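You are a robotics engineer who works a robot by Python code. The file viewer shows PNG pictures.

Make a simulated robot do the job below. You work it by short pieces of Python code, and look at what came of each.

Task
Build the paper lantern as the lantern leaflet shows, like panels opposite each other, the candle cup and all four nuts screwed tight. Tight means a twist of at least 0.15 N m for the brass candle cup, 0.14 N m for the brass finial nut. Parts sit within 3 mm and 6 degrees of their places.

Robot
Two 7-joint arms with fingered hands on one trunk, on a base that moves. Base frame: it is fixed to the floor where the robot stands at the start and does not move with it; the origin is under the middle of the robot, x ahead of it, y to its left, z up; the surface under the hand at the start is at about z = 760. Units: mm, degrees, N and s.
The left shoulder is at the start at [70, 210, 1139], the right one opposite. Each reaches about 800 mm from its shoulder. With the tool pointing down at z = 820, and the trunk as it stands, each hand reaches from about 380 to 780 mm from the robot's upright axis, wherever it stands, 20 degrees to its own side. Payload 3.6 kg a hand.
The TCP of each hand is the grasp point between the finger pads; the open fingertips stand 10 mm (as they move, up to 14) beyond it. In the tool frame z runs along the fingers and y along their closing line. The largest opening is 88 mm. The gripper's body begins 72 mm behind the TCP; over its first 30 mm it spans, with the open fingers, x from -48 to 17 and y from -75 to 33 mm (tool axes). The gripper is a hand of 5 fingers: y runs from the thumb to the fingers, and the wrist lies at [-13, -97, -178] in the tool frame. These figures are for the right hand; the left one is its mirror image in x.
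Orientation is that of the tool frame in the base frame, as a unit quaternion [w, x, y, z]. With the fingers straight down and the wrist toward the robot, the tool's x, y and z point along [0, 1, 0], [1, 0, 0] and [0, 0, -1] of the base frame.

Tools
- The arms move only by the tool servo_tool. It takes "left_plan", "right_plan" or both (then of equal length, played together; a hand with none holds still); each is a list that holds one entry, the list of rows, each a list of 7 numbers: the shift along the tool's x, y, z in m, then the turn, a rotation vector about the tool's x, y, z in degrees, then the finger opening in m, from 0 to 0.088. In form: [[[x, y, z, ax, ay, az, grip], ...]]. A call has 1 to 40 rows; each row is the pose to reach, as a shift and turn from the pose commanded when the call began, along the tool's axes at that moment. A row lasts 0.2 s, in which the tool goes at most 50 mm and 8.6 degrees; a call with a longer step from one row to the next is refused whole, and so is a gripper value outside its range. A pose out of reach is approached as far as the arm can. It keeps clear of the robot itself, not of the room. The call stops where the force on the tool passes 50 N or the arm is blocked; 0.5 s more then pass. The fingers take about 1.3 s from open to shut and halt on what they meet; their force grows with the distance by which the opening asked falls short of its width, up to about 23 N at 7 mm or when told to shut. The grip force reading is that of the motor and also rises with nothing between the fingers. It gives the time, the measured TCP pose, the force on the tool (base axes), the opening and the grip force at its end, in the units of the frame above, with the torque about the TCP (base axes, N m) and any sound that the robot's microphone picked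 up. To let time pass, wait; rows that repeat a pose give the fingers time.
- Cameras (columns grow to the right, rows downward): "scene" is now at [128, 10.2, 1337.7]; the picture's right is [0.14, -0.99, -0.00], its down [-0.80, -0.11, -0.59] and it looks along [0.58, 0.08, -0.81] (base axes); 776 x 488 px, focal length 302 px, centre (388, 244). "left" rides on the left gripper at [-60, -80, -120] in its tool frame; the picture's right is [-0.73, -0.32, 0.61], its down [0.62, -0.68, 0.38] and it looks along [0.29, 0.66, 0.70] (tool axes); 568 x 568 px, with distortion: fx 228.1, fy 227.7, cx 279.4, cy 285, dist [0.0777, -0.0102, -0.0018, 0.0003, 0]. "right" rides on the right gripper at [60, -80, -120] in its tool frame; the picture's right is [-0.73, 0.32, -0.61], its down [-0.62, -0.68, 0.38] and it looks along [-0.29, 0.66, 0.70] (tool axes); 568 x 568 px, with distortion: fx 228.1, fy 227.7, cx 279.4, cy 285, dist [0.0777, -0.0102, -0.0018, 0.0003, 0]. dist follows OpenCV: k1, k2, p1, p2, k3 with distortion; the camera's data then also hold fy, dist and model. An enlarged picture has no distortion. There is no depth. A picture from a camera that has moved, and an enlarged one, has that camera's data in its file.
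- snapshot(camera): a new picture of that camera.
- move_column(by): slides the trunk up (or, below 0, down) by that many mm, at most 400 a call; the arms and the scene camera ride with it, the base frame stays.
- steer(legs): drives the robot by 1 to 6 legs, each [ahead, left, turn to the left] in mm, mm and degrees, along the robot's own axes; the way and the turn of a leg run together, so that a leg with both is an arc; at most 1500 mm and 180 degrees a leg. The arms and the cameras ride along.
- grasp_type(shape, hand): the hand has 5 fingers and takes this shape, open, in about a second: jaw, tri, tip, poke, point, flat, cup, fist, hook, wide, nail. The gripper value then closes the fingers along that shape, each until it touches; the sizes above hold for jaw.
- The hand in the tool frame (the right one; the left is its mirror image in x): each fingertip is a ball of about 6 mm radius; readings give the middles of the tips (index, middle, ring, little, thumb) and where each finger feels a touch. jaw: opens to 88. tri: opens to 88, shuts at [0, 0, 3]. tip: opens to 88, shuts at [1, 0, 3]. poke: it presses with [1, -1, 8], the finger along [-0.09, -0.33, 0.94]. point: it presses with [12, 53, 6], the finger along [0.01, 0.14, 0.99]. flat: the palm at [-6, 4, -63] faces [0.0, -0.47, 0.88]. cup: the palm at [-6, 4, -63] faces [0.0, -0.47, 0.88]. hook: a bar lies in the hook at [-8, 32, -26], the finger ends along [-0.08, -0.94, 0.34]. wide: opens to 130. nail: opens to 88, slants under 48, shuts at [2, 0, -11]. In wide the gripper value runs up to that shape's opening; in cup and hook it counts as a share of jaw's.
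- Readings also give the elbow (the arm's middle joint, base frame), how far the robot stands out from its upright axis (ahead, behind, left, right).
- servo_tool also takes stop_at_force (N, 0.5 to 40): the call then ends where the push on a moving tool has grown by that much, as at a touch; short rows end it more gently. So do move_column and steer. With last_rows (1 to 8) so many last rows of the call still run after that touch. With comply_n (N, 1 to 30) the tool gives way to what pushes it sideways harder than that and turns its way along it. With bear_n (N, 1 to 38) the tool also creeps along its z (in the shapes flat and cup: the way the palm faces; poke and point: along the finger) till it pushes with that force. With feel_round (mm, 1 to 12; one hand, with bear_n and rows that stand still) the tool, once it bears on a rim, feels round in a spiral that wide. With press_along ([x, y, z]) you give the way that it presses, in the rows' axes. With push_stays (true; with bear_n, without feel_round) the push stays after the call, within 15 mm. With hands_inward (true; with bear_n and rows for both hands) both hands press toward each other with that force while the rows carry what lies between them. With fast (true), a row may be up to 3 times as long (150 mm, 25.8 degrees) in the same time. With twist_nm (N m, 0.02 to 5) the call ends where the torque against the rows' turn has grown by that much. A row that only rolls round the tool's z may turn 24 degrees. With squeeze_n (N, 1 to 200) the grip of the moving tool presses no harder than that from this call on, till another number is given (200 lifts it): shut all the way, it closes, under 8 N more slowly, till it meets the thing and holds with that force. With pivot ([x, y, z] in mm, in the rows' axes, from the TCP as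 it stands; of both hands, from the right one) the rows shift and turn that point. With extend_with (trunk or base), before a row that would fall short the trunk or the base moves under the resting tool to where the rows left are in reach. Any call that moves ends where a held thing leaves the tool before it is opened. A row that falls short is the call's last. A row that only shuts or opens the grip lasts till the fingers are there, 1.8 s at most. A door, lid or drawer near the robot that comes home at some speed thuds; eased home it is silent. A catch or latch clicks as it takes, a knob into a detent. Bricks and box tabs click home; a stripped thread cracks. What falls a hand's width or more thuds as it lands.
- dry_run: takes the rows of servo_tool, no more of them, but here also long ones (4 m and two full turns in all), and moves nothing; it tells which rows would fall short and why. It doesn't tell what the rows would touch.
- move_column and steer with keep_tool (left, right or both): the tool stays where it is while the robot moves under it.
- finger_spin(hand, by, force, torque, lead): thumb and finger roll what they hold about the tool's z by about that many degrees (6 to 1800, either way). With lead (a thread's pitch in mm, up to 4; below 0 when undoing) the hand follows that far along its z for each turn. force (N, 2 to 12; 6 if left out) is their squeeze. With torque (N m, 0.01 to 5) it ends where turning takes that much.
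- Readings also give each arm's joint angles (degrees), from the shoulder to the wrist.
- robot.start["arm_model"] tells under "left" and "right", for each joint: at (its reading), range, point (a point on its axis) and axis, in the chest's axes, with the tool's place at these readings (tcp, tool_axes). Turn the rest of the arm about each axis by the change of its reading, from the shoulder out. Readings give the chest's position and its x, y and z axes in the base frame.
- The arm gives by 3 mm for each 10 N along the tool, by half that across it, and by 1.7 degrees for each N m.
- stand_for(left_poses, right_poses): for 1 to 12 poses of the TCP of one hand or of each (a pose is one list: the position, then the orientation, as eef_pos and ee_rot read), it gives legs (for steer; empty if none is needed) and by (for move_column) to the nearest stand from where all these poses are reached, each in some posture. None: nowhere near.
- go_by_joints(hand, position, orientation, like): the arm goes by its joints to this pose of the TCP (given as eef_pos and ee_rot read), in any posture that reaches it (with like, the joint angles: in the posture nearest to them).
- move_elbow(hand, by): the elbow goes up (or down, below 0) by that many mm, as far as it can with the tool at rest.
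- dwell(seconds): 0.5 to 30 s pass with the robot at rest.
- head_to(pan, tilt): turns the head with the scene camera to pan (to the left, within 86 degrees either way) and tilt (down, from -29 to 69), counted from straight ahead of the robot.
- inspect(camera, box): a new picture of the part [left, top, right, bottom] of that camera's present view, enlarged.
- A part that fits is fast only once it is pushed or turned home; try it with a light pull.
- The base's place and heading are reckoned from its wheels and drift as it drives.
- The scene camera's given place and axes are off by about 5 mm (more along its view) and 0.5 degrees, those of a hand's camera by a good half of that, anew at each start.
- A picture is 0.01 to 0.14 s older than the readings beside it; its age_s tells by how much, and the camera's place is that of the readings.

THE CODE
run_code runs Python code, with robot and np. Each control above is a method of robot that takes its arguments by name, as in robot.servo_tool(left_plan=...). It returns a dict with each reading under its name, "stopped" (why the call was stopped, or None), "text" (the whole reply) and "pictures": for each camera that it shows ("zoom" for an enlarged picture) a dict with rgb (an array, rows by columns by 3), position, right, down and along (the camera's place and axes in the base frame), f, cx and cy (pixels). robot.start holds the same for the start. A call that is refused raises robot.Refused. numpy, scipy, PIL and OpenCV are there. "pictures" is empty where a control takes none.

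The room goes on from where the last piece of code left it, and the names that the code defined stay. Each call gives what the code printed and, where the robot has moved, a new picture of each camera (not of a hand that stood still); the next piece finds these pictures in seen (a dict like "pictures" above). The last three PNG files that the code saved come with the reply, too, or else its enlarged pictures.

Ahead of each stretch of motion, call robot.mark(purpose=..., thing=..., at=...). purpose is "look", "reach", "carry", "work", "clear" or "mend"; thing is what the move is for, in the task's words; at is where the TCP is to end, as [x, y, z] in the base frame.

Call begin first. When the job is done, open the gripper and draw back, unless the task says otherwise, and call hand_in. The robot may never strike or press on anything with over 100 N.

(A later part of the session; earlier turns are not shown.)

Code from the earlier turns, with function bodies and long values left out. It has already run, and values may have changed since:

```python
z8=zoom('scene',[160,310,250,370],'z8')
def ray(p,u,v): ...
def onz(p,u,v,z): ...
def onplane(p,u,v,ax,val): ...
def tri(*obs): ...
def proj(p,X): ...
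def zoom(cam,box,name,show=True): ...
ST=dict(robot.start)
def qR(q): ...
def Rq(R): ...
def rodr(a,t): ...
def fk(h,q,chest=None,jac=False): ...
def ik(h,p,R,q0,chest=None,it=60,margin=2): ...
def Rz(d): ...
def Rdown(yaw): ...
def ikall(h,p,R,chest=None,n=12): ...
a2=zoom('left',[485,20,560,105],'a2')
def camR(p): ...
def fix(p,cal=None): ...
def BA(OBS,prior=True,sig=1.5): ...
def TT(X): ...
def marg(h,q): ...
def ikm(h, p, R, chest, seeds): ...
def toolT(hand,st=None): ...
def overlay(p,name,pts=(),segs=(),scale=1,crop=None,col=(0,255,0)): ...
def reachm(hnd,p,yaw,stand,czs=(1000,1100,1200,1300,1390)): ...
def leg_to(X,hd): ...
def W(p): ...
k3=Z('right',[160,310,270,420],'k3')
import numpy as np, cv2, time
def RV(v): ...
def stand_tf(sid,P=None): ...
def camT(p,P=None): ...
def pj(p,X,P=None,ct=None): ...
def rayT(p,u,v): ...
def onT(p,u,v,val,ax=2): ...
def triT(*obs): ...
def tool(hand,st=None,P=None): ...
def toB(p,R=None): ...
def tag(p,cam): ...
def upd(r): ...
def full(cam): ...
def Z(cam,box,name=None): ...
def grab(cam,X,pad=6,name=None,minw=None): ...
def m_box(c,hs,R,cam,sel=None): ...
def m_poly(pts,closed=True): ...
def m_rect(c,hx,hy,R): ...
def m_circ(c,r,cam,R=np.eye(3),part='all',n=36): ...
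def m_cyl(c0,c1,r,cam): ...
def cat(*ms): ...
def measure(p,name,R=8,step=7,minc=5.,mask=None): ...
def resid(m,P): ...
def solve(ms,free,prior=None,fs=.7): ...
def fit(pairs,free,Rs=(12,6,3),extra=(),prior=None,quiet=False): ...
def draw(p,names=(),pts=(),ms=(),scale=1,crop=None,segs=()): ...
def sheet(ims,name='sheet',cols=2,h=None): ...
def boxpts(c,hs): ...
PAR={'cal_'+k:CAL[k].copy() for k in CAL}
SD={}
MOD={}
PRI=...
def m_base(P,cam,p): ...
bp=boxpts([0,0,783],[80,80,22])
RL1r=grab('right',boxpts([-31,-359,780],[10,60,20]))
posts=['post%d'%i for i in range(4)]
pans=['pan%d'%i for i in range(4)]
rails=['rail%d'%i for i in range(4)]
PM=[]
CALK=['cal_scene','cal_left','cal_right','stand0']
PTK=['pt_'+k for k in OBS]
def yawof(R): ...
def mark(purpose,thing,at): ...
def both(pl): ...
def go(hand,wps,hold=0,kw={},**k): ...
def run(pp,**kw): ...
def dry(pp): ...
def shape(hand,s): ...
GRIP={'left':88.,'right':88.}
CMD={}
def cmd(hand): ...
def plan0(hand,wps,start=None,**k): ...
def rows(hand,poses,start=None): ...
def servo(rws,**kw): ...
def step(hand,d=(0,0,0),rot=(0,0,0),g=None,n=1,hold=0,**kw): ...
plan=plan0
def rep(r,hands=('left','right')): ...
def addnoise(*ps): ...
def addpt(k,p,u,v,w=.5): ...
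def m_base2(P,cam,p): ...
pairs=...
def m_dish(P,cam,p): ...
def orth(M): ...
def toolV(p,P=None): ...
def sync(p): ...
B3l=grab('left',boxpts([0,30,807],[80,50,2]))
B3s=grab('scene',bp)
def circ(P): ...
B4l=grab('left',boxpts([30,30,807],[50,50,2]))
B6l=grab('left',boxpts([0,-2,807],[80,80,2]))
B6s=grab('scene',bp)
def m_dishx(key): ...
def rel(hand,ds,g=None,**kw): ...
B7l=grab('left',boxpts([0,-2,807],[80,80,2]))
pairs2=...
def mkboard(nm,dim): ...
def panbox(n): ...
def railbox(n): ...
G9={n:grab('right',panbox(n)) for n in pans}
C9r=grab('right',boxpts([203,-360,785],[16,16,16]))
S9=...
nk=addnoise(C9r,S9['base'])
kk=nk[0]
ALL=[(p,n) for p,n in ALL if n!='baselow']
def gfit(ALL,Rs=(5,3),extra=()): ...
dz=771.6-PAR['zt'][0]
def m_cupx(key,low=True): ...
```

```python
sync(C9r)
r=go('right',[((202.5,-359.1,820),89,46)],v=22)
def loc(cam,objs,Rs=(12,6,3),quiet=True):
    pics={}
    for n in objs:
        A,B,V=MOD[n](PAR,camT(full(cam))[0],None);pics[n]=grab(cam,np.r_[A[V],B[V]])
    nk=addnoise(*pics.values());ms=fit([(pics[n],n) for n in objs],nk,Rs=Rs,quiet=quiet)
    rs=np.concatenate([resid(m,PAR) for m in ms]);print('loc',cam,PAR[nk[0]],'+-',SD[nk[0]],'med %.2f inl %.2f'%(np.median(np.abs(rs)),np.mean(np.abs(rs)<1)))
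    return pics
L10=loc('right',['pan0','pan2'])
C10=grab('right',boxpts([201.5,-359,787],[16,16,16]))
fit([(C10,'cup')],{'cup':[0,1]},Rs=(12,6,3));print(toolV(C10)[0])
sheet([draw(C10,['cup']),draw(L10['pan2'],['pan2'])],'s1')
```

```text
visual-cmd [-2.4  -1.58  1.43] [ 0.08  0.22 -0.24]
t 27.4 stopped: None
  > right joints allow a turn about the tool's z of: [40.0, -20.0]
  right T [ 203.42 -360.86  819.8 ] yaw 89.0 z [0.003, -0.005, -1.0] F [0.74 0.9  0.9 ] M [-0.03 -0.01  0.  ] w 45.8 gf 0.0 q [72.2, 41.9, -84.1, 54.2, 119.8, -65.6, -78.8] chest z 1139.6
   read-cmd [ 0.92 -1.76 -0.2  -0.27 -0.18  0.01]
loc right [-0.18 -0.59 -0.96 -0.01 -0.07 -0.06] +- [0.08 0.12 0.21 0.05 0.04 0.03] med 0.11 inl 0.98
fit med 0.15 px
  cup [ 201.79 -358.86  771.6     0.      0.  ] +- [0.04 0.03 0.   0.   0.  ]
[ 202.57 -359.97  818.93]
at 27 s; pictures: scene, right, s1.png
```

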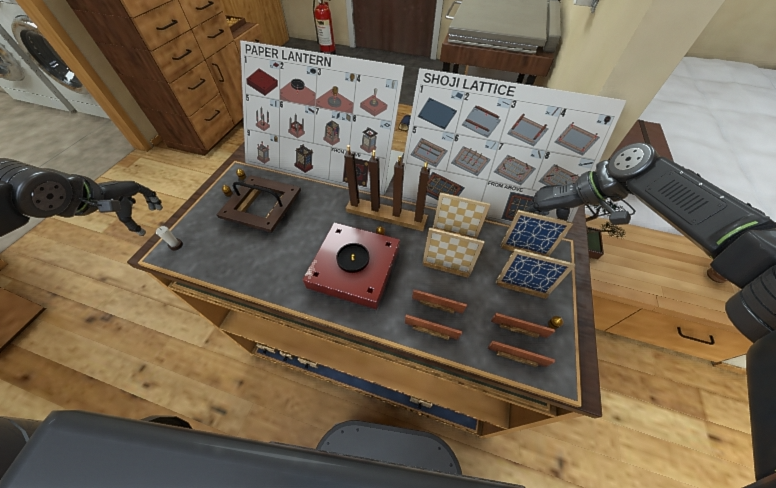

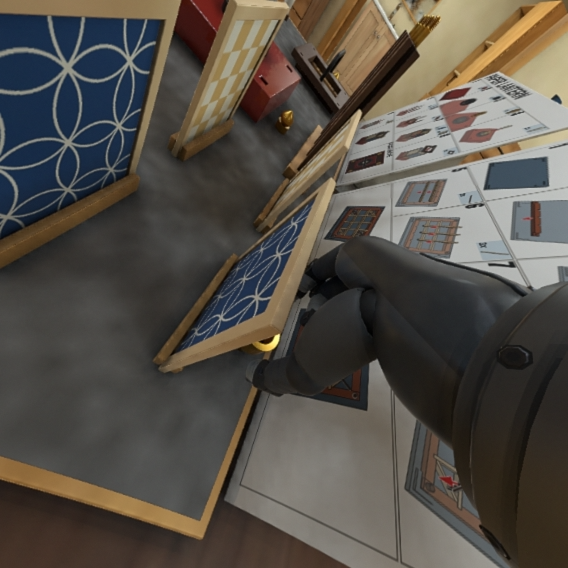

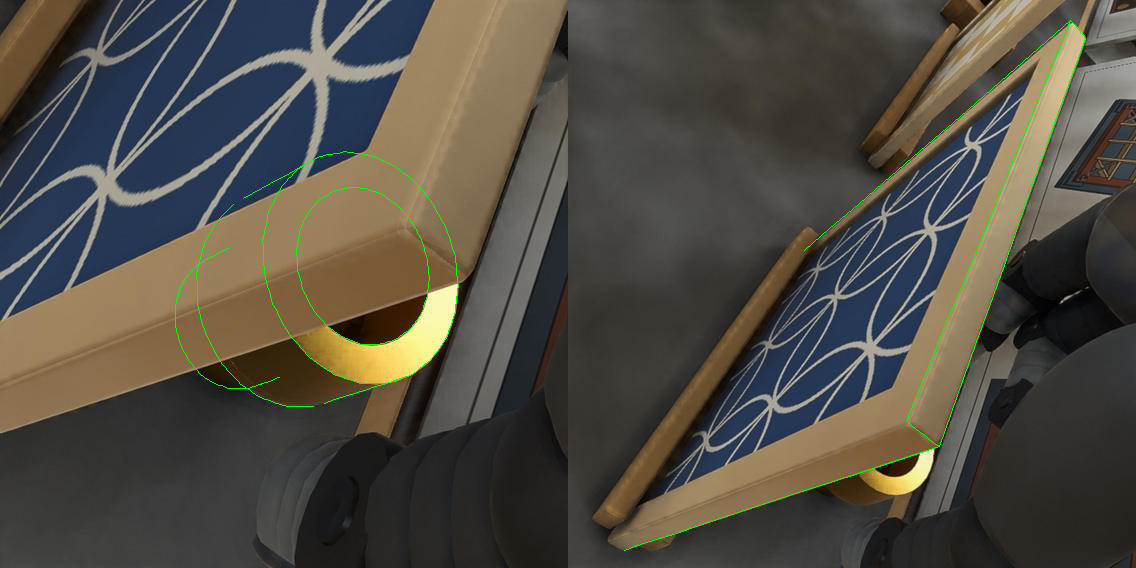

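```python
sync(C10)
ps=plan('right',[((202.5,-359,798.5),89,40)],v=12)
r=run({'right':ps+[(ps[-1][0],ps[-1][1],15)]},squeeze_n=9)
print(ST['right_fingertips'])
```

```text
visual-cmd [ 0.07 -0.87 -1.07] [-0.17 -0.07 -0.02]
t 29.8 stopped: None
  > right_touch: [[0.4, 13.1, 3.6], -, -, -, [-0.4, -13.3, 1.8]]
  > right joints allow a turn about the tool's z of: [40.0, -20.0]
  right T [ 203.02 -358.7   799.  ] yaw 89.0 z [0.005, -0.005, -1.0] F [-0.64 -0.31 -0.2 ] M [-0.01  0.    0.01] w 23.0 gf 9.3 q [70.5, 40.0, -85.1, 50.9, 121.2, -64.1, -81.7] chest z 1140.9
   read-cmd [ 0.52  0.3   0.5  -0.29 -0.3   0.01]
[[0.1, 16.5, 4.1], [-7.0, -2.7, -44.5], [-20.3, -5.9, -50.7], [-29.7, -6.5, -55.4], [-0.4, -18.0, 1.5]]
at 30 s; pictures: scene, right
```

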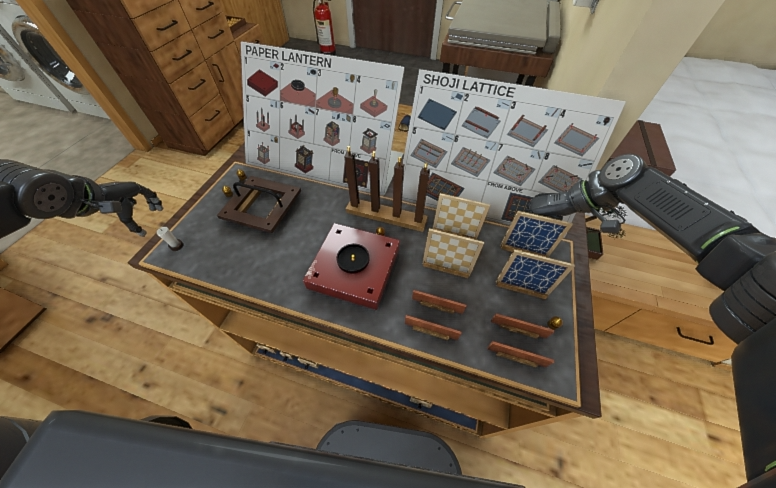

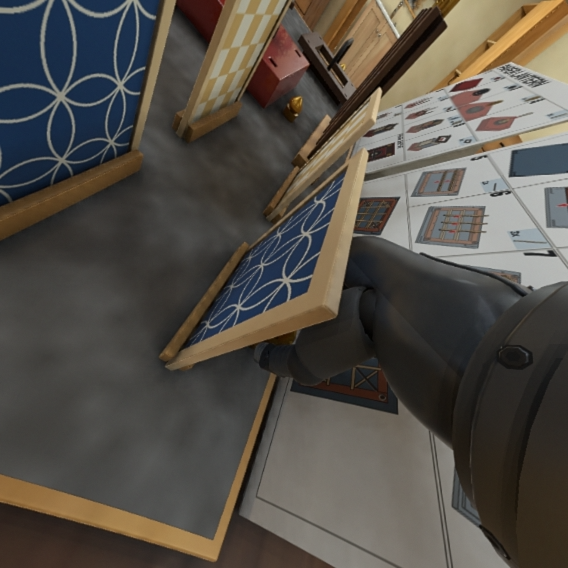

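```python
mark('carry','candle cup',(0,-3,846))
pp={'right':plan('right',[((202.5,-359,900),89,None),((198,-355,942),88,None),((20,-130,942),68,None),((0.3,-3,890),60,None),((0.3,-3,854),60,None)],v=36,rnd=12)}
dry(pp);r=run(pp)
L11=loc('right',['base']);L11s=loc('scene',['base'])
P,R=toolV(L11['base']);print(P)
C11=grab('right',boxpts(P+[0,0,-20],[16,16,26]));C11s=grab('scene',boxpts(P+[0,0,-20],[16,16,26]))
PAR['cup']=np.r_[P+[0,0,-27],0,0]
fit([(C11,'cup'),(C11s,'cup')],['cup'],Rs=(14,7,3))
sheet([draw(C11,['cup'],pts=[PAR['pt_stud']]),draw(C11s,['cup'],pts=[PAR['pt_stud']])],'s1');print(PAR['pt_stud'],PAR['base'])
```

```text
dry: every row is in reach
right fingertips at the last pose, as now bent (base frame): [[460.0, 8.0, 851.0], [463.0, -13.0, 899.0], [476.0, -18.0, 905.0], [485.0, -21.0, 910.0], [453.0, -26.0, 852.0]]
t 34.2 stopped: None
  > right_touch: [[0.4, 13.0, 2.8], -, -, -, [-0.9, -13.3, 2.1]]
  > right joints allow a turn about the tool's z of: [90.0, -100.0]
  right T [ -0.16  -1.28 852.8 ] yaw 60.0 z [-0.002, 0.001, -1.0] F [-0.27 -0.75 -0.7 ] M [ 0.01 -0.    0.03] w 23.0 gf 9.1 q [83.9, 11.6, -102.1, 99.5, 52.4, -51.4, 52.7] chest z 1135.6
   read-cmd [-0.46  1.72 -1.2   0.05  0.1   0.04]
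loc right [-0.05 -0.81  0.77  0.09  0.01 -0.09] +- [0.24 0.26 0.16 0.06 0.07 0.06] med 0.22 inl 0.98
loc scene [ 0.25 -0.13 -0.38  0.    0.    0.02] +- [0.48 0.49 0.44 0.04 0.04 0.06] med 0.21 inl 0.98
[ -0.46  -1.13 854.  ]
fit med 0.21 px
  cup [ -0.91  -2.47 827.49  -1.02  -1.67] +- [0.15 0.11 0.18 0.19 0.15]
[ -0.04  -3.22 820.75] [ -0.01  -3.17   0.25 808.85]
at 34 s; pictures: scene, right, s1.png
```

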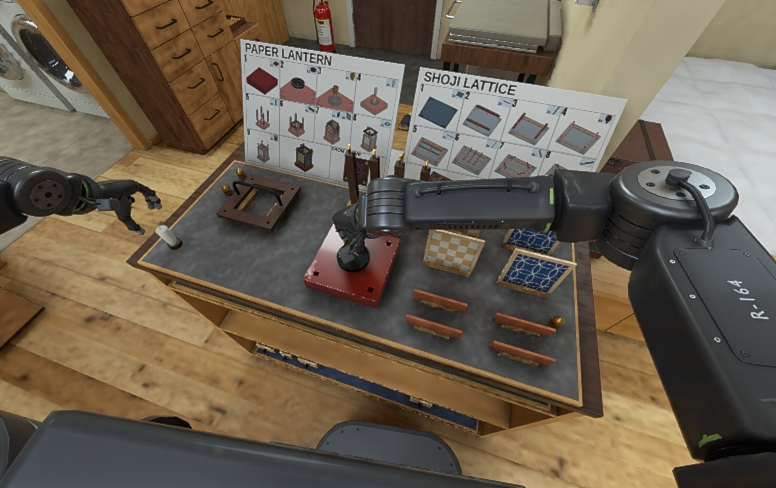

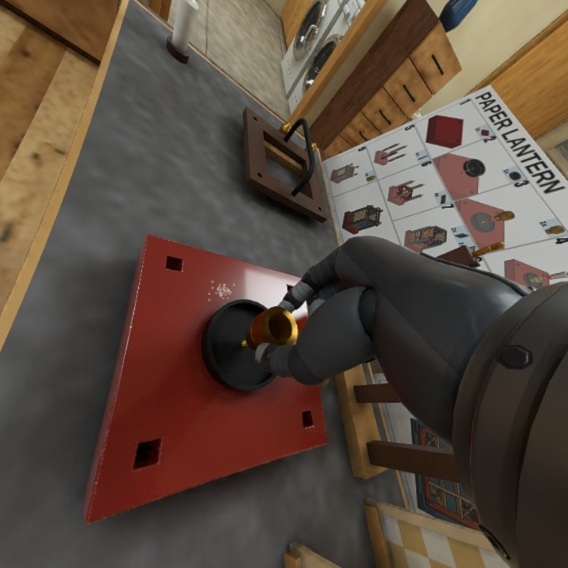

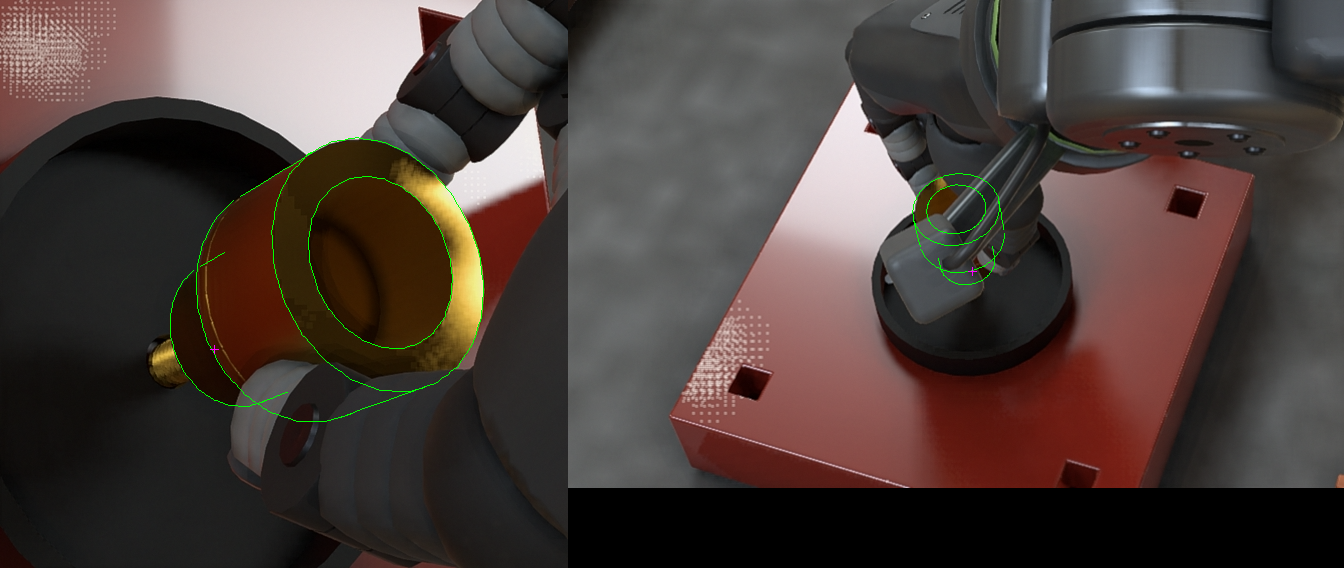

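```python
sync(C11)
r=rel('right',[(.85,-.75,-2),(.85,-.75,-4.5),(.85,-.75,-6),(.85,-.75,-7.5),(.85,-.75,-9),(.85,-.75,-10.5),(.85,-.75,-12),(.85,-.75,-13.5)],stop_at_force=2.5)
def cupnow():
    L=loc('right',['base']);P,R=toolV(L['base']);print('tool',P)
    C=grab('right',boxpts(P+[0,0,-16],[16,16,22]))
    return C,P
C12,P=cupnow();PAR['cup'][:3]=P+[-.45,-1.34,-26.5]
fit([(C12,'cup')],['cup'],Rs=(10,5,3))
sheet([draw(C12,['cup'],pts=[PAR['pt_stud']])],'s1')
```

```text
visual-cmd [-0.76  1.87  0.  ] [0.12 0.08 0.05]
t 36.6 stopped: stopped in row 8 (right hand): the force on the tool changed by as much as was asked; the commanded pose now lies on the row's line, as far along as the tool got
  > right_touch: [[0.0, 13.2, 3.3], -, -, -, [-0.1, -13.6, 2.4]]
  > right joints allow a turn about the tool's z of: [90.0, -100.0]
  > stopped in row 8 (right hand): the force on the tool changed by as much as was asked; the commanded pose now lies on the row's line, as far along as the tool got
  right T [  0.38  -3.06 843.  ] yaw 60.0 z [-0.002, 0.001, -1.0] F [-0.37  0.45  0.1 ] M [ 0.01 -0.01  0.02] w 24.0 gf 9.3 q [82.5, 11.6, -102.6, 98.7, 51.1, -50.7, 52.5] chest z 1135.6
loc right [-0.59 -0.24  1.12  0.04 -0.03  0.01] +- [0.23 0.25 0.15 0.06 0.07 0.06] med 0.17 inl 0.98
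tool [  1.34  -1.9  842.56]
fit med 0.21 px
  cup [ -0.11  -3.01 816.43  -0.26  -0.09] +- [0.16 0.11 0.18 0.18 0.15]
at 37 s; pictures: scene, right, s1.png
```

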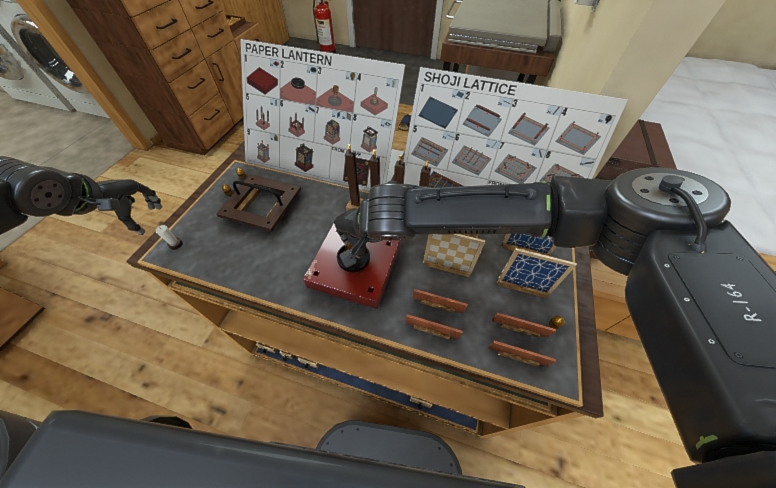

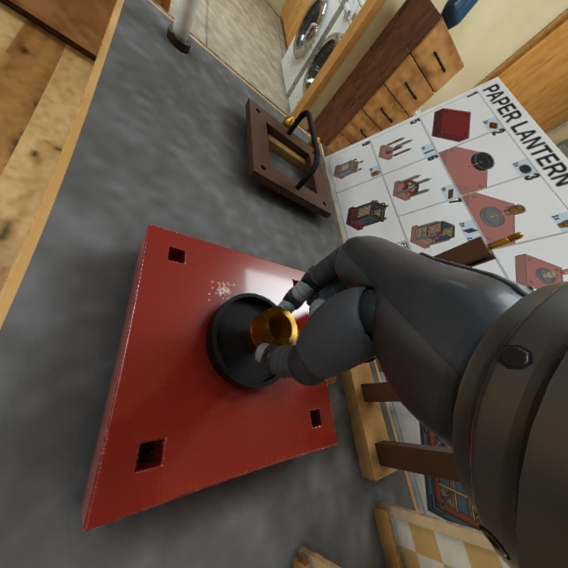

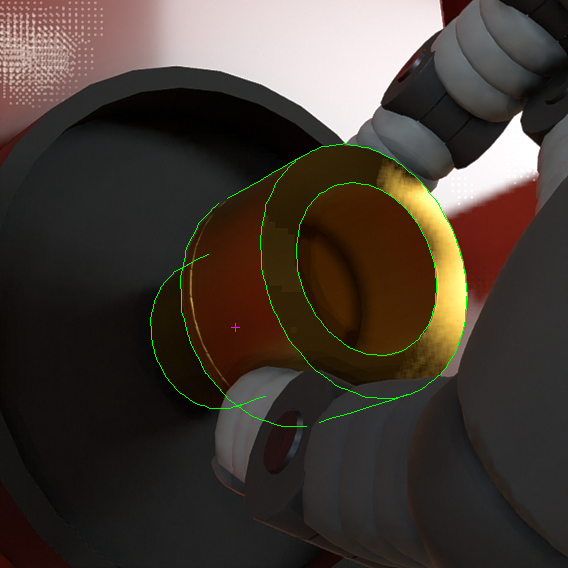

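```python
mark('work','candle cup',(0.5,-2.5,837))
def spin(hand,**k):
    r=upd(robot.finger_spin(hand=hand,**k));rep(r,[hand]);CMD[hand]=tool(hand);GRIP[hand]=ST[hand+'_width'];print(ST[hand+'_fingertips']);return r
r=spin('right',by=1080,lead=1.25,torque=0.2,force=7)
C13,P=cupnow();PAR['cup'][2]-=2.5
fit([(C13,'cup')],['cup'],Rs=(16,8,3))
sheet([draw(C13,['cup'],pts=[PAR['pt_stud']])],'s1')
```

```text
t 90.1 stopped: None
  > fingers rolled: 1084.0
  > strokes: 27
  right T [  1.58  -2.95 838.4 ] yaw 60.0 z [-0.002, 0.001, -1.0] F [-0.13 -0.06  0.1 ] M [0.01 0.04 0.02] w 29.0 gf 0.2 q [82.1, 11.6, -102.7, 98.3, 50.6, -50.4, 52.5] chest z 1135.6
[[4.7, 21.1, 5.0], [-6.6, -2.1, -43.3], [-21.1, -4.4, -50.1], [-31.0, -6.1, -55.0], [-6.2, -20.7, 2.3]]
loc right [-0.09 -0.45  0.63  0.03  0.01 -0.06] +- [0.23 0.25 0.15 0.07 0.07 0.06] med 0.21 inl 0.96
tool [  1.27  -2.13 838.91]
fit med 0.18 px
  cup [ -0.71  -3.02 812.68  -0.11  -0.15] +- [0.15 0.1  0.18 0.16 0.16]
at 90 s; pictures: scene, right, s1.png
```

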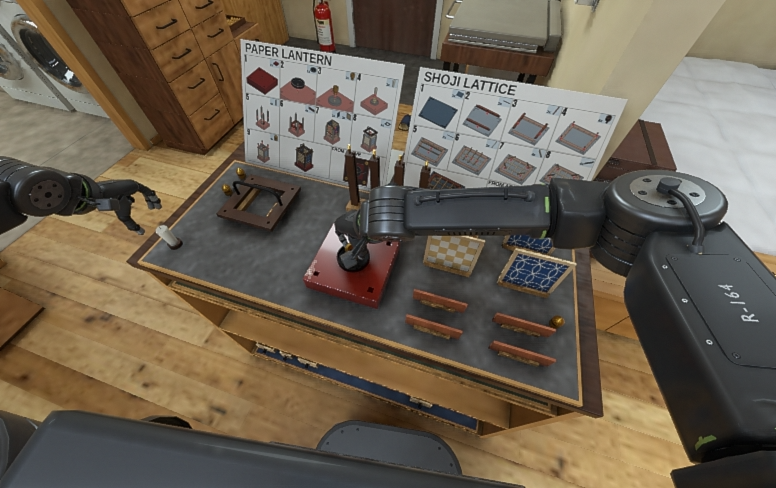

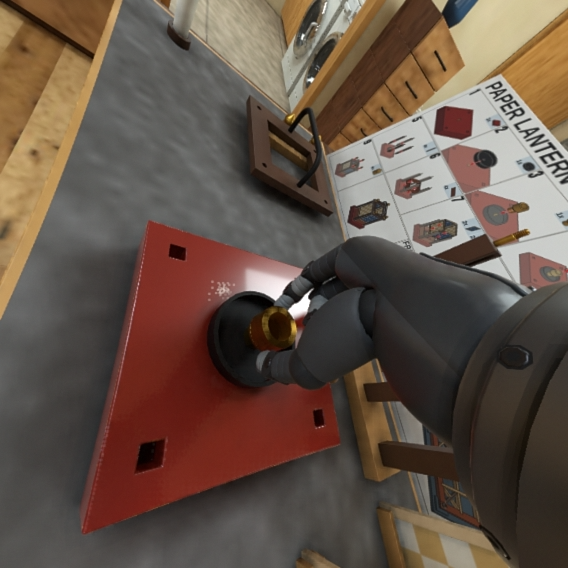

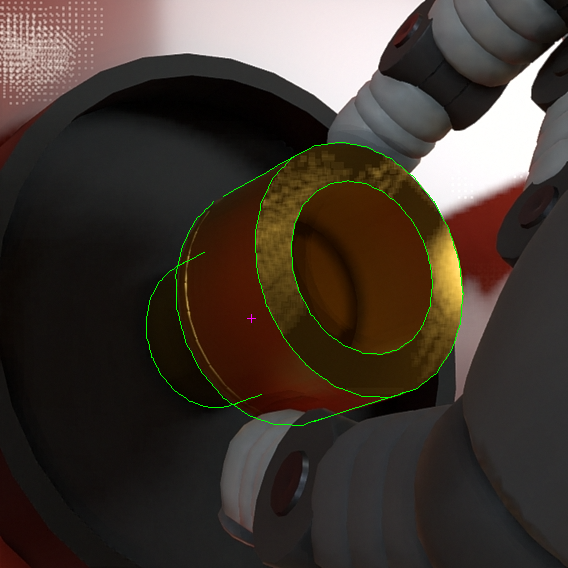

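```python
r=spin('right',by=900,lead=1.25,torque=0.2,force=7)
C14,P=cupnow();PAR['cup'][2]-=1.5
fit([(C14,'cup')],['cup'],Rs=(16,8,3))
B14=grab('scene',bp)
sheet([draw(C14,['cup'],pts=[PAR['pt_stud']]),draw(B14,['base'])],'s1')
```

```text
t 151.6 stopped: None
  > left_mean force: [-0.06, 0.07, 0.09]
  > right_mean force: [0.25, -0.51, 0.0]
  > fingers rolled: 899.0
  > strokes: 30
  right T [  2.03  -2.58 837.  ] yaw 60.2 z [0.0, 0.0, -1.0] F [-0.88  0.52 -0.1 ] M [-0.01 -0.01 -0.02] w 25.9 gf 0.0 q [81.7, 11.4, -102.9, 98.0, 50.3, -50.2, 52.4] chest z 1135.6
[[8.5, 20.0, 3.6], [-7.2, -2.5, -42.1], [-20.7, -6.0, -47.8], [-29.7, -7.2, -54.7], [-7.9, -19.5, 3.5]]
loc right [-0.31 -1.16  0.85  0.08  0.01 -0.04] +- [0.23 0.25 0.15 0.07 0.07 0.06] med 0.20 inl 0.96
tool [  1.39  -1.7  835.84]
fit med 0.17 px
  cup [ -0.65  -2.96 812.4   -0.09  -0.14] +- [0.15 0.1  0.17 0.17 0.16]
at 152 s; pictures: scene, right, s1.png
```

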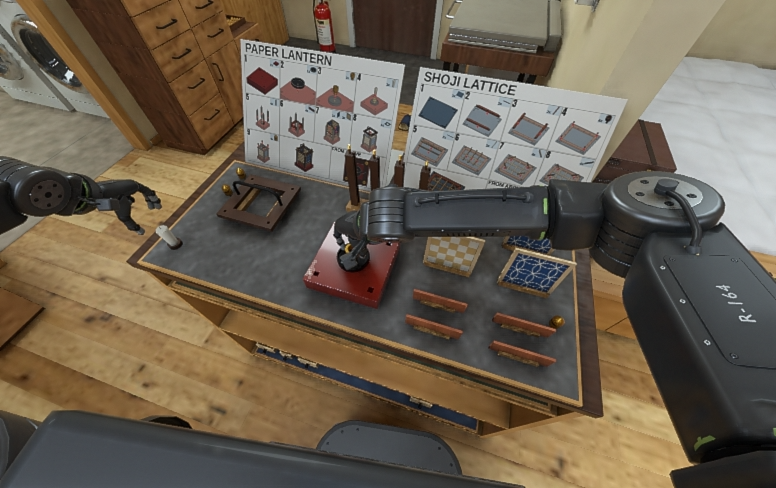

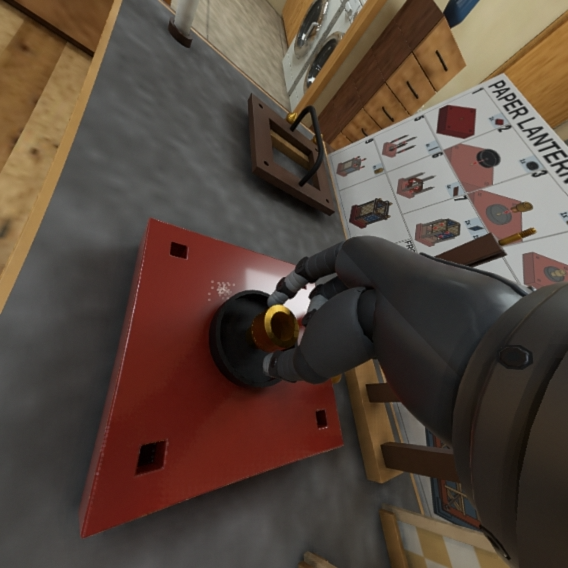

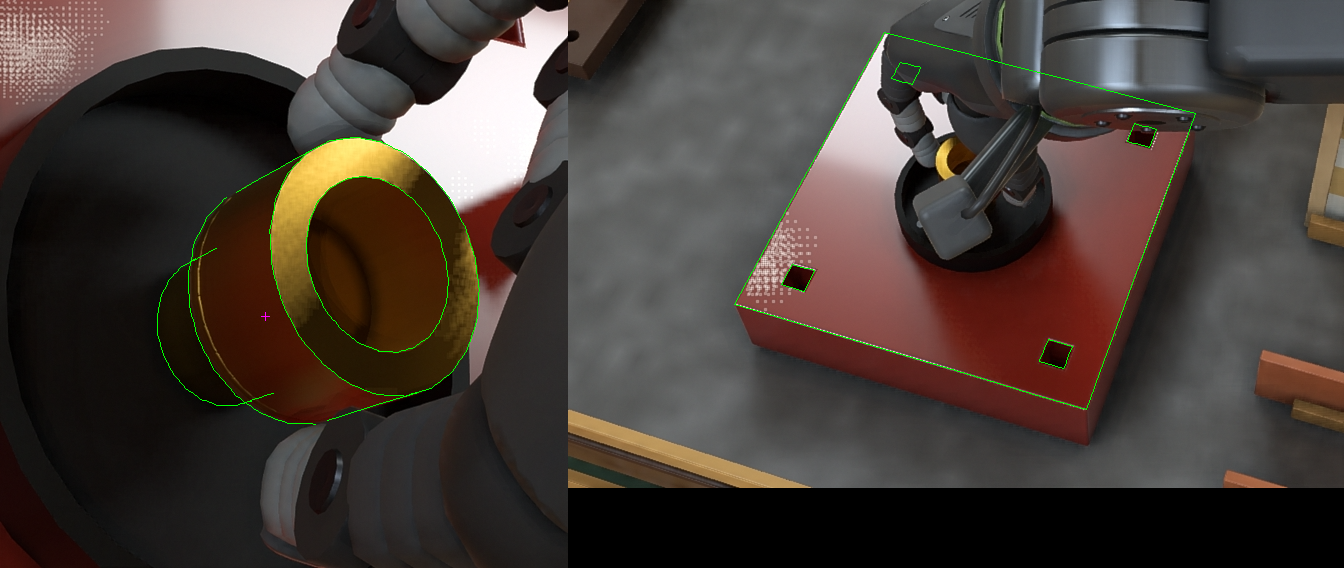

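```python
sync(C14)
r=rel('right',[(-1.2,-.9,2,30),(-1.2,-.9,2,0)],squeeze_n=20)
print(ST['right_fingertips'])
def twist(hand,deg,stepd,nm,hold=0):
    n=int(np.ceil(abs(deg)/stepd));g=GRIP[hand]/1000
    rw=[[0,0,0,0,0,float(deg*k/n),g] for k in range(1,n+1)]
    y0=yawof(tool(hand)[1]);r=servo({hand:rw+rw[-1:]*hold},twist_nm=nm);print('turned',y0-yawof(tool(hand)[1]));return r
r=twist('right',50,2,0.2)
print(ST['right_fingertips'])
B15=grab('scene',bp);C15=grab('right',boxpts([0,-3,825],[36,36,18]))
sheet([draw(C15,['cup']),draw(B15,['base'])],'s1')
```

```text
visual-cmd [-0.64  0.88 -1.16] [ 0.02 -0.04 -0.  ]
t 153.0 stopped: None
  > right_touch: [[0.7, 14.0, 2.5], -, -, -, [0.1, -11.8, 2.1]]
  > right joints allow a turn about the tool's z of: [90.0, -100.0]
  right T [  0.07  -4.54 837.2 ] yaw 60.2 z [0.0, 0.0, -1.0] F [-0.09  0.03  0.6 ] M [-0.03  0.    0.04] w 20.7 gf 20.2 q [81.9, 11.7, -102.8, 98.5, 50.4, -50.5, 52.5] chest z 1135.6
   read-cmd [-0.12 -1.94 -0.64 -0.02  0.04  0.  ]
[[0.5, 15.8, 3.1], [-7.7, -2.7, -42.6], [-21.4, -6.6, -48.9], [-29.7, -7.2, -54.7], [0.1, -15.9, 2.1]]
t 157.0 stopped: stopped in row 12 (right hand): the torque grew by the amount asked; the commanded pose is now the measured one
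  > right_touch: [[0.0, 14.3, 2.7], -, -, -, [0.1, -12.9, 1.8]]
  > right joints allow a turn about the tool's z of: [70.0, -120.0]
  > stopped in row 12 (right hand): the torque grew by the amount asked; the commanded pose is now the measured one
  right T [  0.01  -4.1  837.2 ] yaw 39.5 z [0.001, 0.002, -1.0] F [ 0.19 -0.07  0.7 ] M [0.01 0.04 0.22] w 19.0 gf 19.9 q [78.4, 8.4, -99.9, 99.9, 40.3, -67.3, 74.7] chest z 1135.6
turned 20.662756139107586
[[-0.5, 16.2, 3.2], [-6.4, -2.1, -48.6], [-20.8, -4.0, -55.0], [-30.6, -4.4, -59.2], [-1.0, -16.7, 1.3]]
at 157 s; pictures: scene, right, s1.png
```

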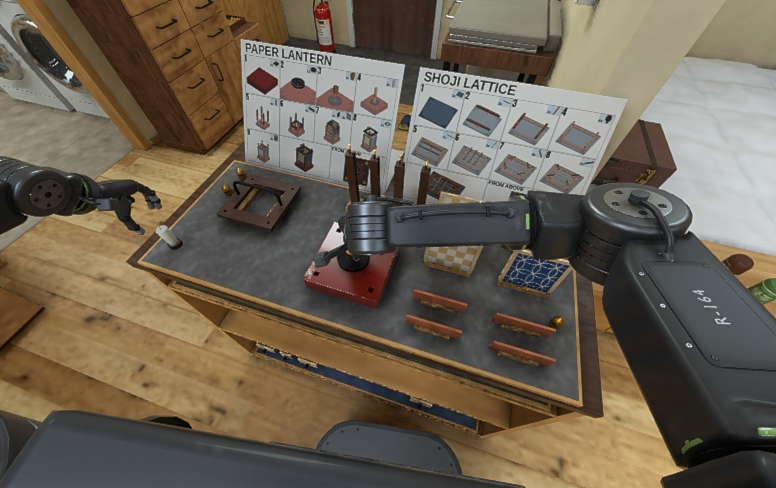

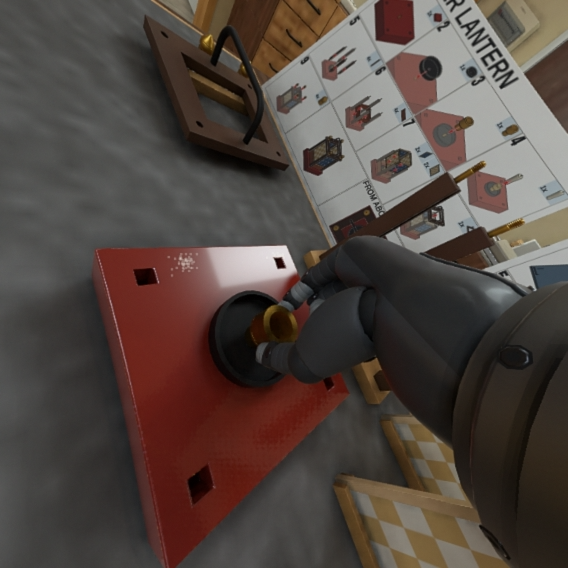

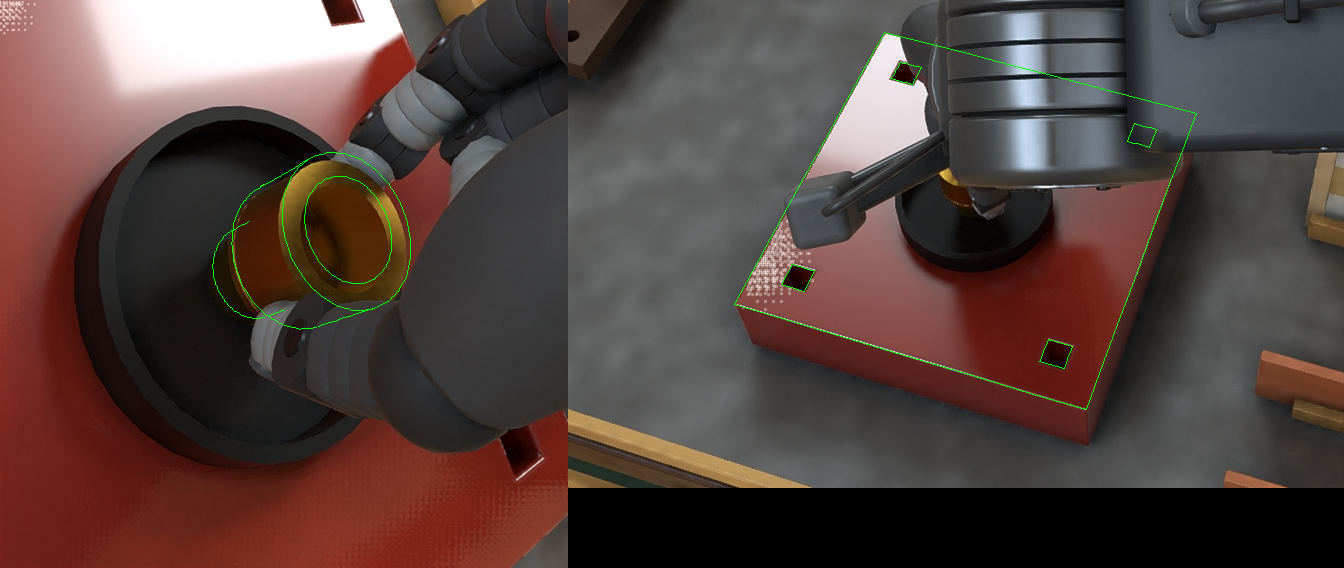

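```python
def drypath(hand,wps):
    """long rows through the waypoints, in steps of about 60 mm or 20 degrees"""
    ps=plan(hand,wps,v=70,w=20,rnd=0)
    if len(ps)>40: ps=plan(hand,wps,v=140,w=40,rnd=0,n=40)
    r=robot.dry_run(**{hand+'_plan':[rows(hand,ps)]});t=r['text'].split('\n')
    print(hand,len(ps),[l for l in t if 'fingertips' not in l])
    import re
    m=re.findall(r'rows? (\d+)',t[0])
    for k in m[:2]:
        k=int(k)-1
        if k<len(ps):print('    row',k+1,ps[k][0],round(yawof(ps[k][1])))
drypath('left',[((-73,410,900),20,40),((0,-3,930),-10,40),((0,-3,880),-10,40),((0,-3,990),-10,40),((165,60,990),45,40),((165,60,960),90,40),((165,60,922),90,40),((165,60,980),90,40),((110,-20,980),0,40),((58,-61,980),-90,40),((58,-61,945),-90,40)])
drypath('left',[((-73,410,900),20,40),((0,-3,990),-10,40),((165,6,990),0,40),((165,6,922),0,40),((165,6,980),0,40),((58,55,980),-90,40),((58,55,945),-90,40)])
drypath('left',[((-73,410,900),20,40),((0,-3,990),-10,40),((165,60,990),0,40),((165,60,922),0,40),((165,60,980),0,40),((-58,55,980),0,40),((-58,55,945),0,40)])
drypath('right',[((0,-3,990),40,40),((166,-102,990),0,40),((166,-102,922),0,40),((166,-102,980),0,40),((-58,-61,980),90,40),((-58,-61,945),90,40)])
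drypath('right',[((0,-3,990),40,40),((166,-102,990),0,40),((166,-102,922),0,40),((166,-102,980),0,40),((110,-80,980),90,40),((58,-61,980),180,40),((58,-61,945),180,40)])
drypath('right',[((0,-3,990),40,40),((166,-102,990),0,40),((166,-102,990),-90,40),((166,-102,922),-90,40)])
```

```text
left 27 ['left hand would fall short: row 8 (row 8: the arm would meet the other arm; short by 13.0 mm and 1.0 degrees; another posture of the arm reaches the last pose; with extend_with the robot looks for a place from which the rows are in reach)']
    row 8 [  0.    -3.   892.47] -10
    row 8 [  0.    -3.   892.47] -10
left 18 ['every row is in reach']
left 17 ['every row is in reach']
right 14 ['every row is in reach']
right 18 ['right hand would fall short: row 16, 17, 18 (row 16: joint 5, 6 at its end (1 is at the shoulder); short by 10.0 mm and 20.0 degrees; no clear posture reaches the last pose from here; it does with the base 100.0 mm ahead and 0.0 to the left; it does with the tool turned by [5.0, -14.0, 0.0] degrees about the base axes; with extend_with the robot looks for a place from which the rows are in reach)']
    row 16 [ 66.44 -64.08 980.  ] 165
    row 16 [ 66.44 -64.08 980.  ] 165
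right 12 ['right hand would fall short: row 9, 10, 11, 12 (row 9: joint 3, 6 at its end (1 is at the shoulder); short by 1.0 mm and 11.0 degrees; no clear posture reaches the last pose from here; it does with the base 71.0 mm ahead and 71.0 to the left and the trunk moved by 150.0; it does with the tool turned by [27.0, -13.0, 0.0] degrees about the base axes; with extend_with the robot looks for a place from which the rows are in reach)']
    row 9 [ 166. -102.  990.] -65
    row 9 [ 166. -102.  990.] -65
at 157 s; pictures: scene
```

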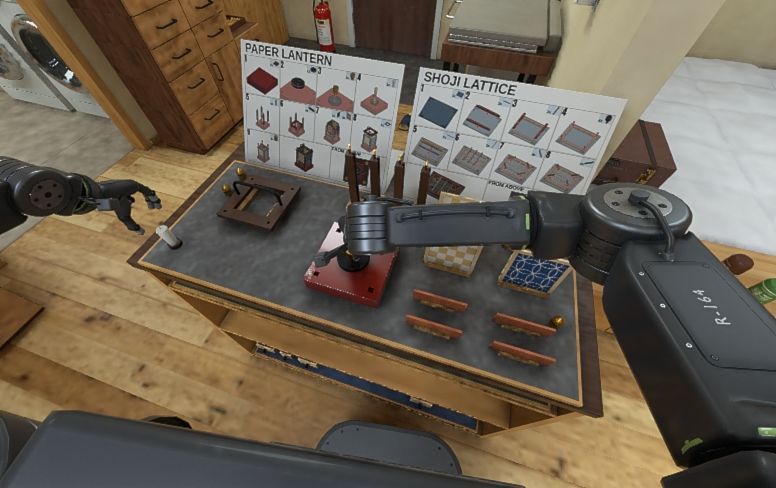

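```python
PAR['candle']=np.array([-73.6,409.5,771.6,0,0]);PAR['kdim']=np.array([11.3,9.3,56.])
def m_cone(c0,c1,r0,r1,cam):
    A,B,V=m_cyl(c0,c1,r0,cam);A2,B2,V=m_cyl(c0,c1,r1,cam);return A,B2,V
def m_candle(key,lo=14):
    def f_(P,cam,p):
        c0=P[key][:3];R=RV([P[key][3],P[key][4],0]);rt,rb,H=P['kdim'];n=R[:,2]
        L=[m_circ(c0+n*H,rt,cam,R,n=24),m_cone(c0+n*lo,c0+n*(H-2),rb+(rt-rb)*lo/H,rt-(rt-rb)*2/H,cam)]
        if lo==0:L.append(m_circ(c0,rb,cam,R,part='near',n=24))
        return cat(*L)
    return f_
MOD['candle']=m_candle('candle')
K1l=grab('left',boxpts([-73.6,409.5,802],[16,16,32]));K1s=grab('scene',boxpts([-73.6,409.5,802],[16,16,32]));K1r=grab('right',boxpts([-73.6,409.5,802],[16,16,32]))
F1l=grab('left',boxpts([100,290,810],[82,82,40]));U1l=grab('left',boxpts([145,398,785],[50,15,18]))
nk=addnoise(K1l,K1s)
fit([(K1l,'candle'),(K1s,'candle'),(z8,'candle')],{'candle':[0,1,3,4],'kdim':None,nk[0]:None},Rs=(20,10,5,3))
sheet([draw(K1l,['candle']),draw(K1s,['candle']),draw(F1l),draw(U1l)],'s1')
print(toolV(K1l)[0],cmd('left')[0])
```

```text
fit med 0.51 px
  candle [-74.14 404.7  771.6   -3.89   2.31] +- [0.27 0.37 0.   0.38 0.29]
  kdim [11.39  7.94 56.7 ] +- [0.06 0.12 0.31]
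  n_left_19 [-1.32 -0.75  0.06  0.04 -0.07  0.01] +- [0.26 0.27 0.47 0.07 0.07 0.08]
[-73.98 412.32 868.57] [-73.4 410.  868. ]
at 157 s; pictures: s1.png
```

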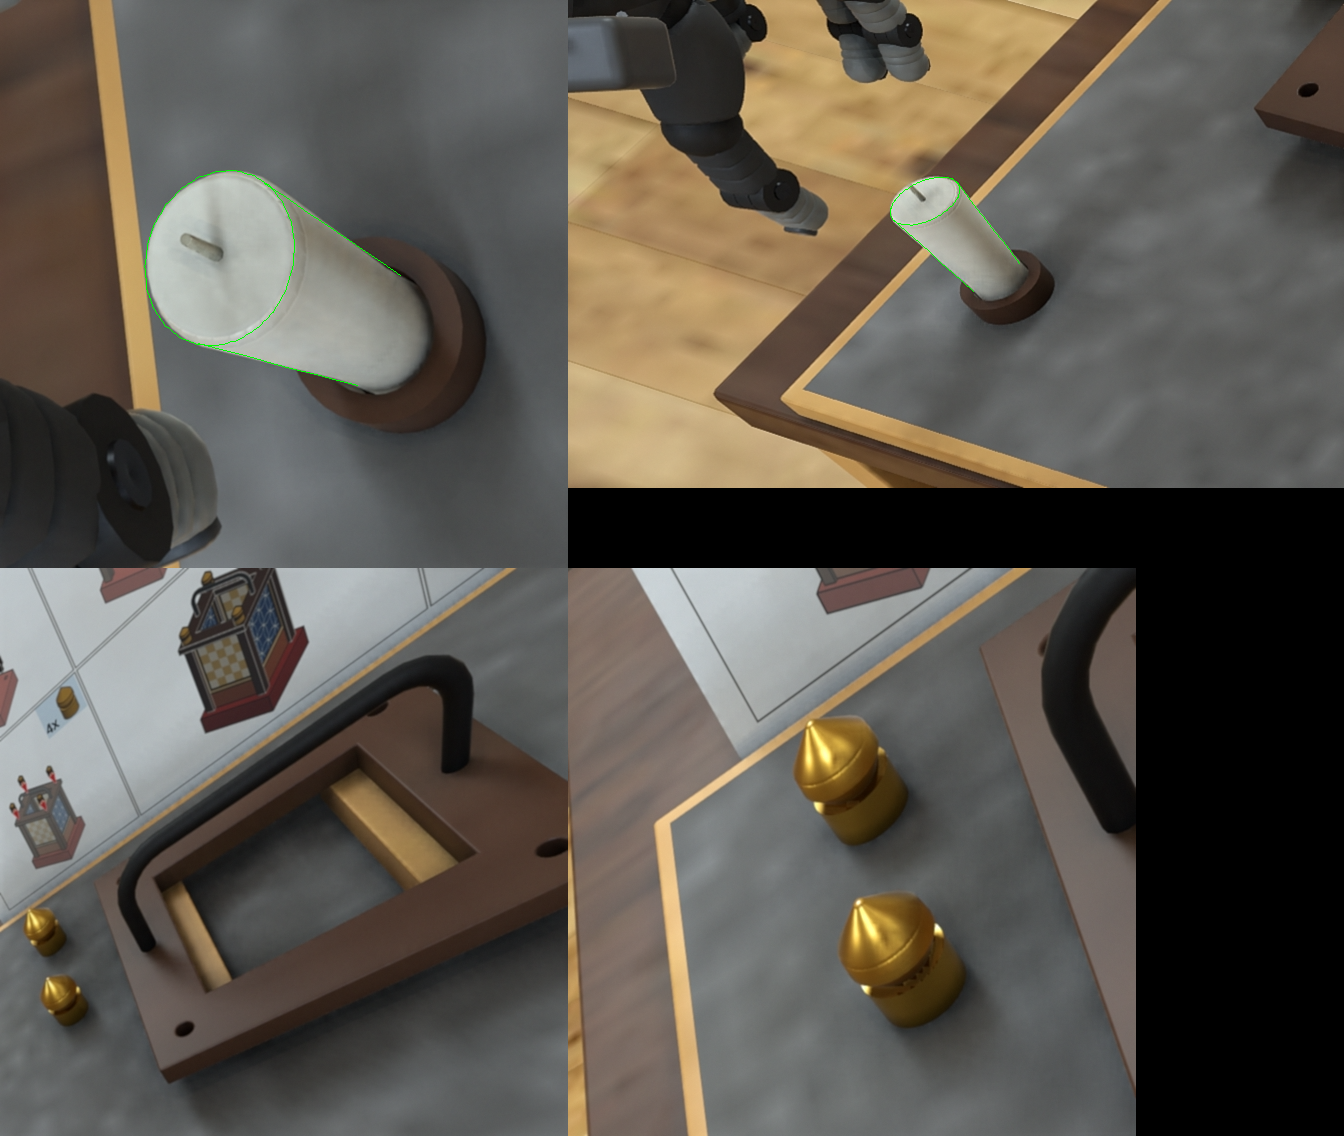

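```python
PAR['ring']=np.array([-73.5,408.,14.2,9.])
def m_ring(P,cam,p):
    u,v,ro,H=P['ring'];c0=np.array([u,v,P['zt'][0]])
    return cat(m_circ(c0,ro,cam,part='near',n=24),m_circ(c0+[0,0,H],ro,cam,part='near',n=24),m_cyl(c0,c0+[0,0,H],ro,cam))
MOD['ring']=m_ring
fit([(p,n) for p in (K1l,K1s,z8,K1r) for n in('candle','ring')],{'candle':[0,1,3,4],'kdim':None,'ring':None,nk[0]:None,addnoise(K1r)[0]:None},Rs=(10,5,3))
sheet([draw(p,['candle','ring']) for p in (K1l,K1s,K1r,z8)],'s1')
print(toolV(K1l)[0],cmd('left')[0]);R=RV([*PAR['candle'][3:],0]);print('top',PAR['candle'][:3]+R[:,2]*PAR['kdim'][2])
```

```text
fit med 0.31 px
  candle [-74.29 404.52 771.6   -3.93   2.39] +- [0.27 0.37 0.   0.39 0.29]
  kdim [11.4   7.91 56.86] +- [0.06 0.12 0.29]
  ring [-72.21 407.76  13.99   9.84] +- [0.06 0.07 0.04 0.12]
  n_left_19 [-1.36 -0.78 -0.15  0.04 -0.05 -0.  ] +- [0.24 0.24 0.36 0.07 0.07 0.07]
  n_right_19 [0. 0. 0. 0. 0. 0.] +- [0.6  0.6  0.6  0.08 0.08 0.08]
[-74.07 412.18 868.71] [-73.4 410.  868. ]
top [-71.92 408.41 828.27]
at 157 s; pictures: s1.png
```

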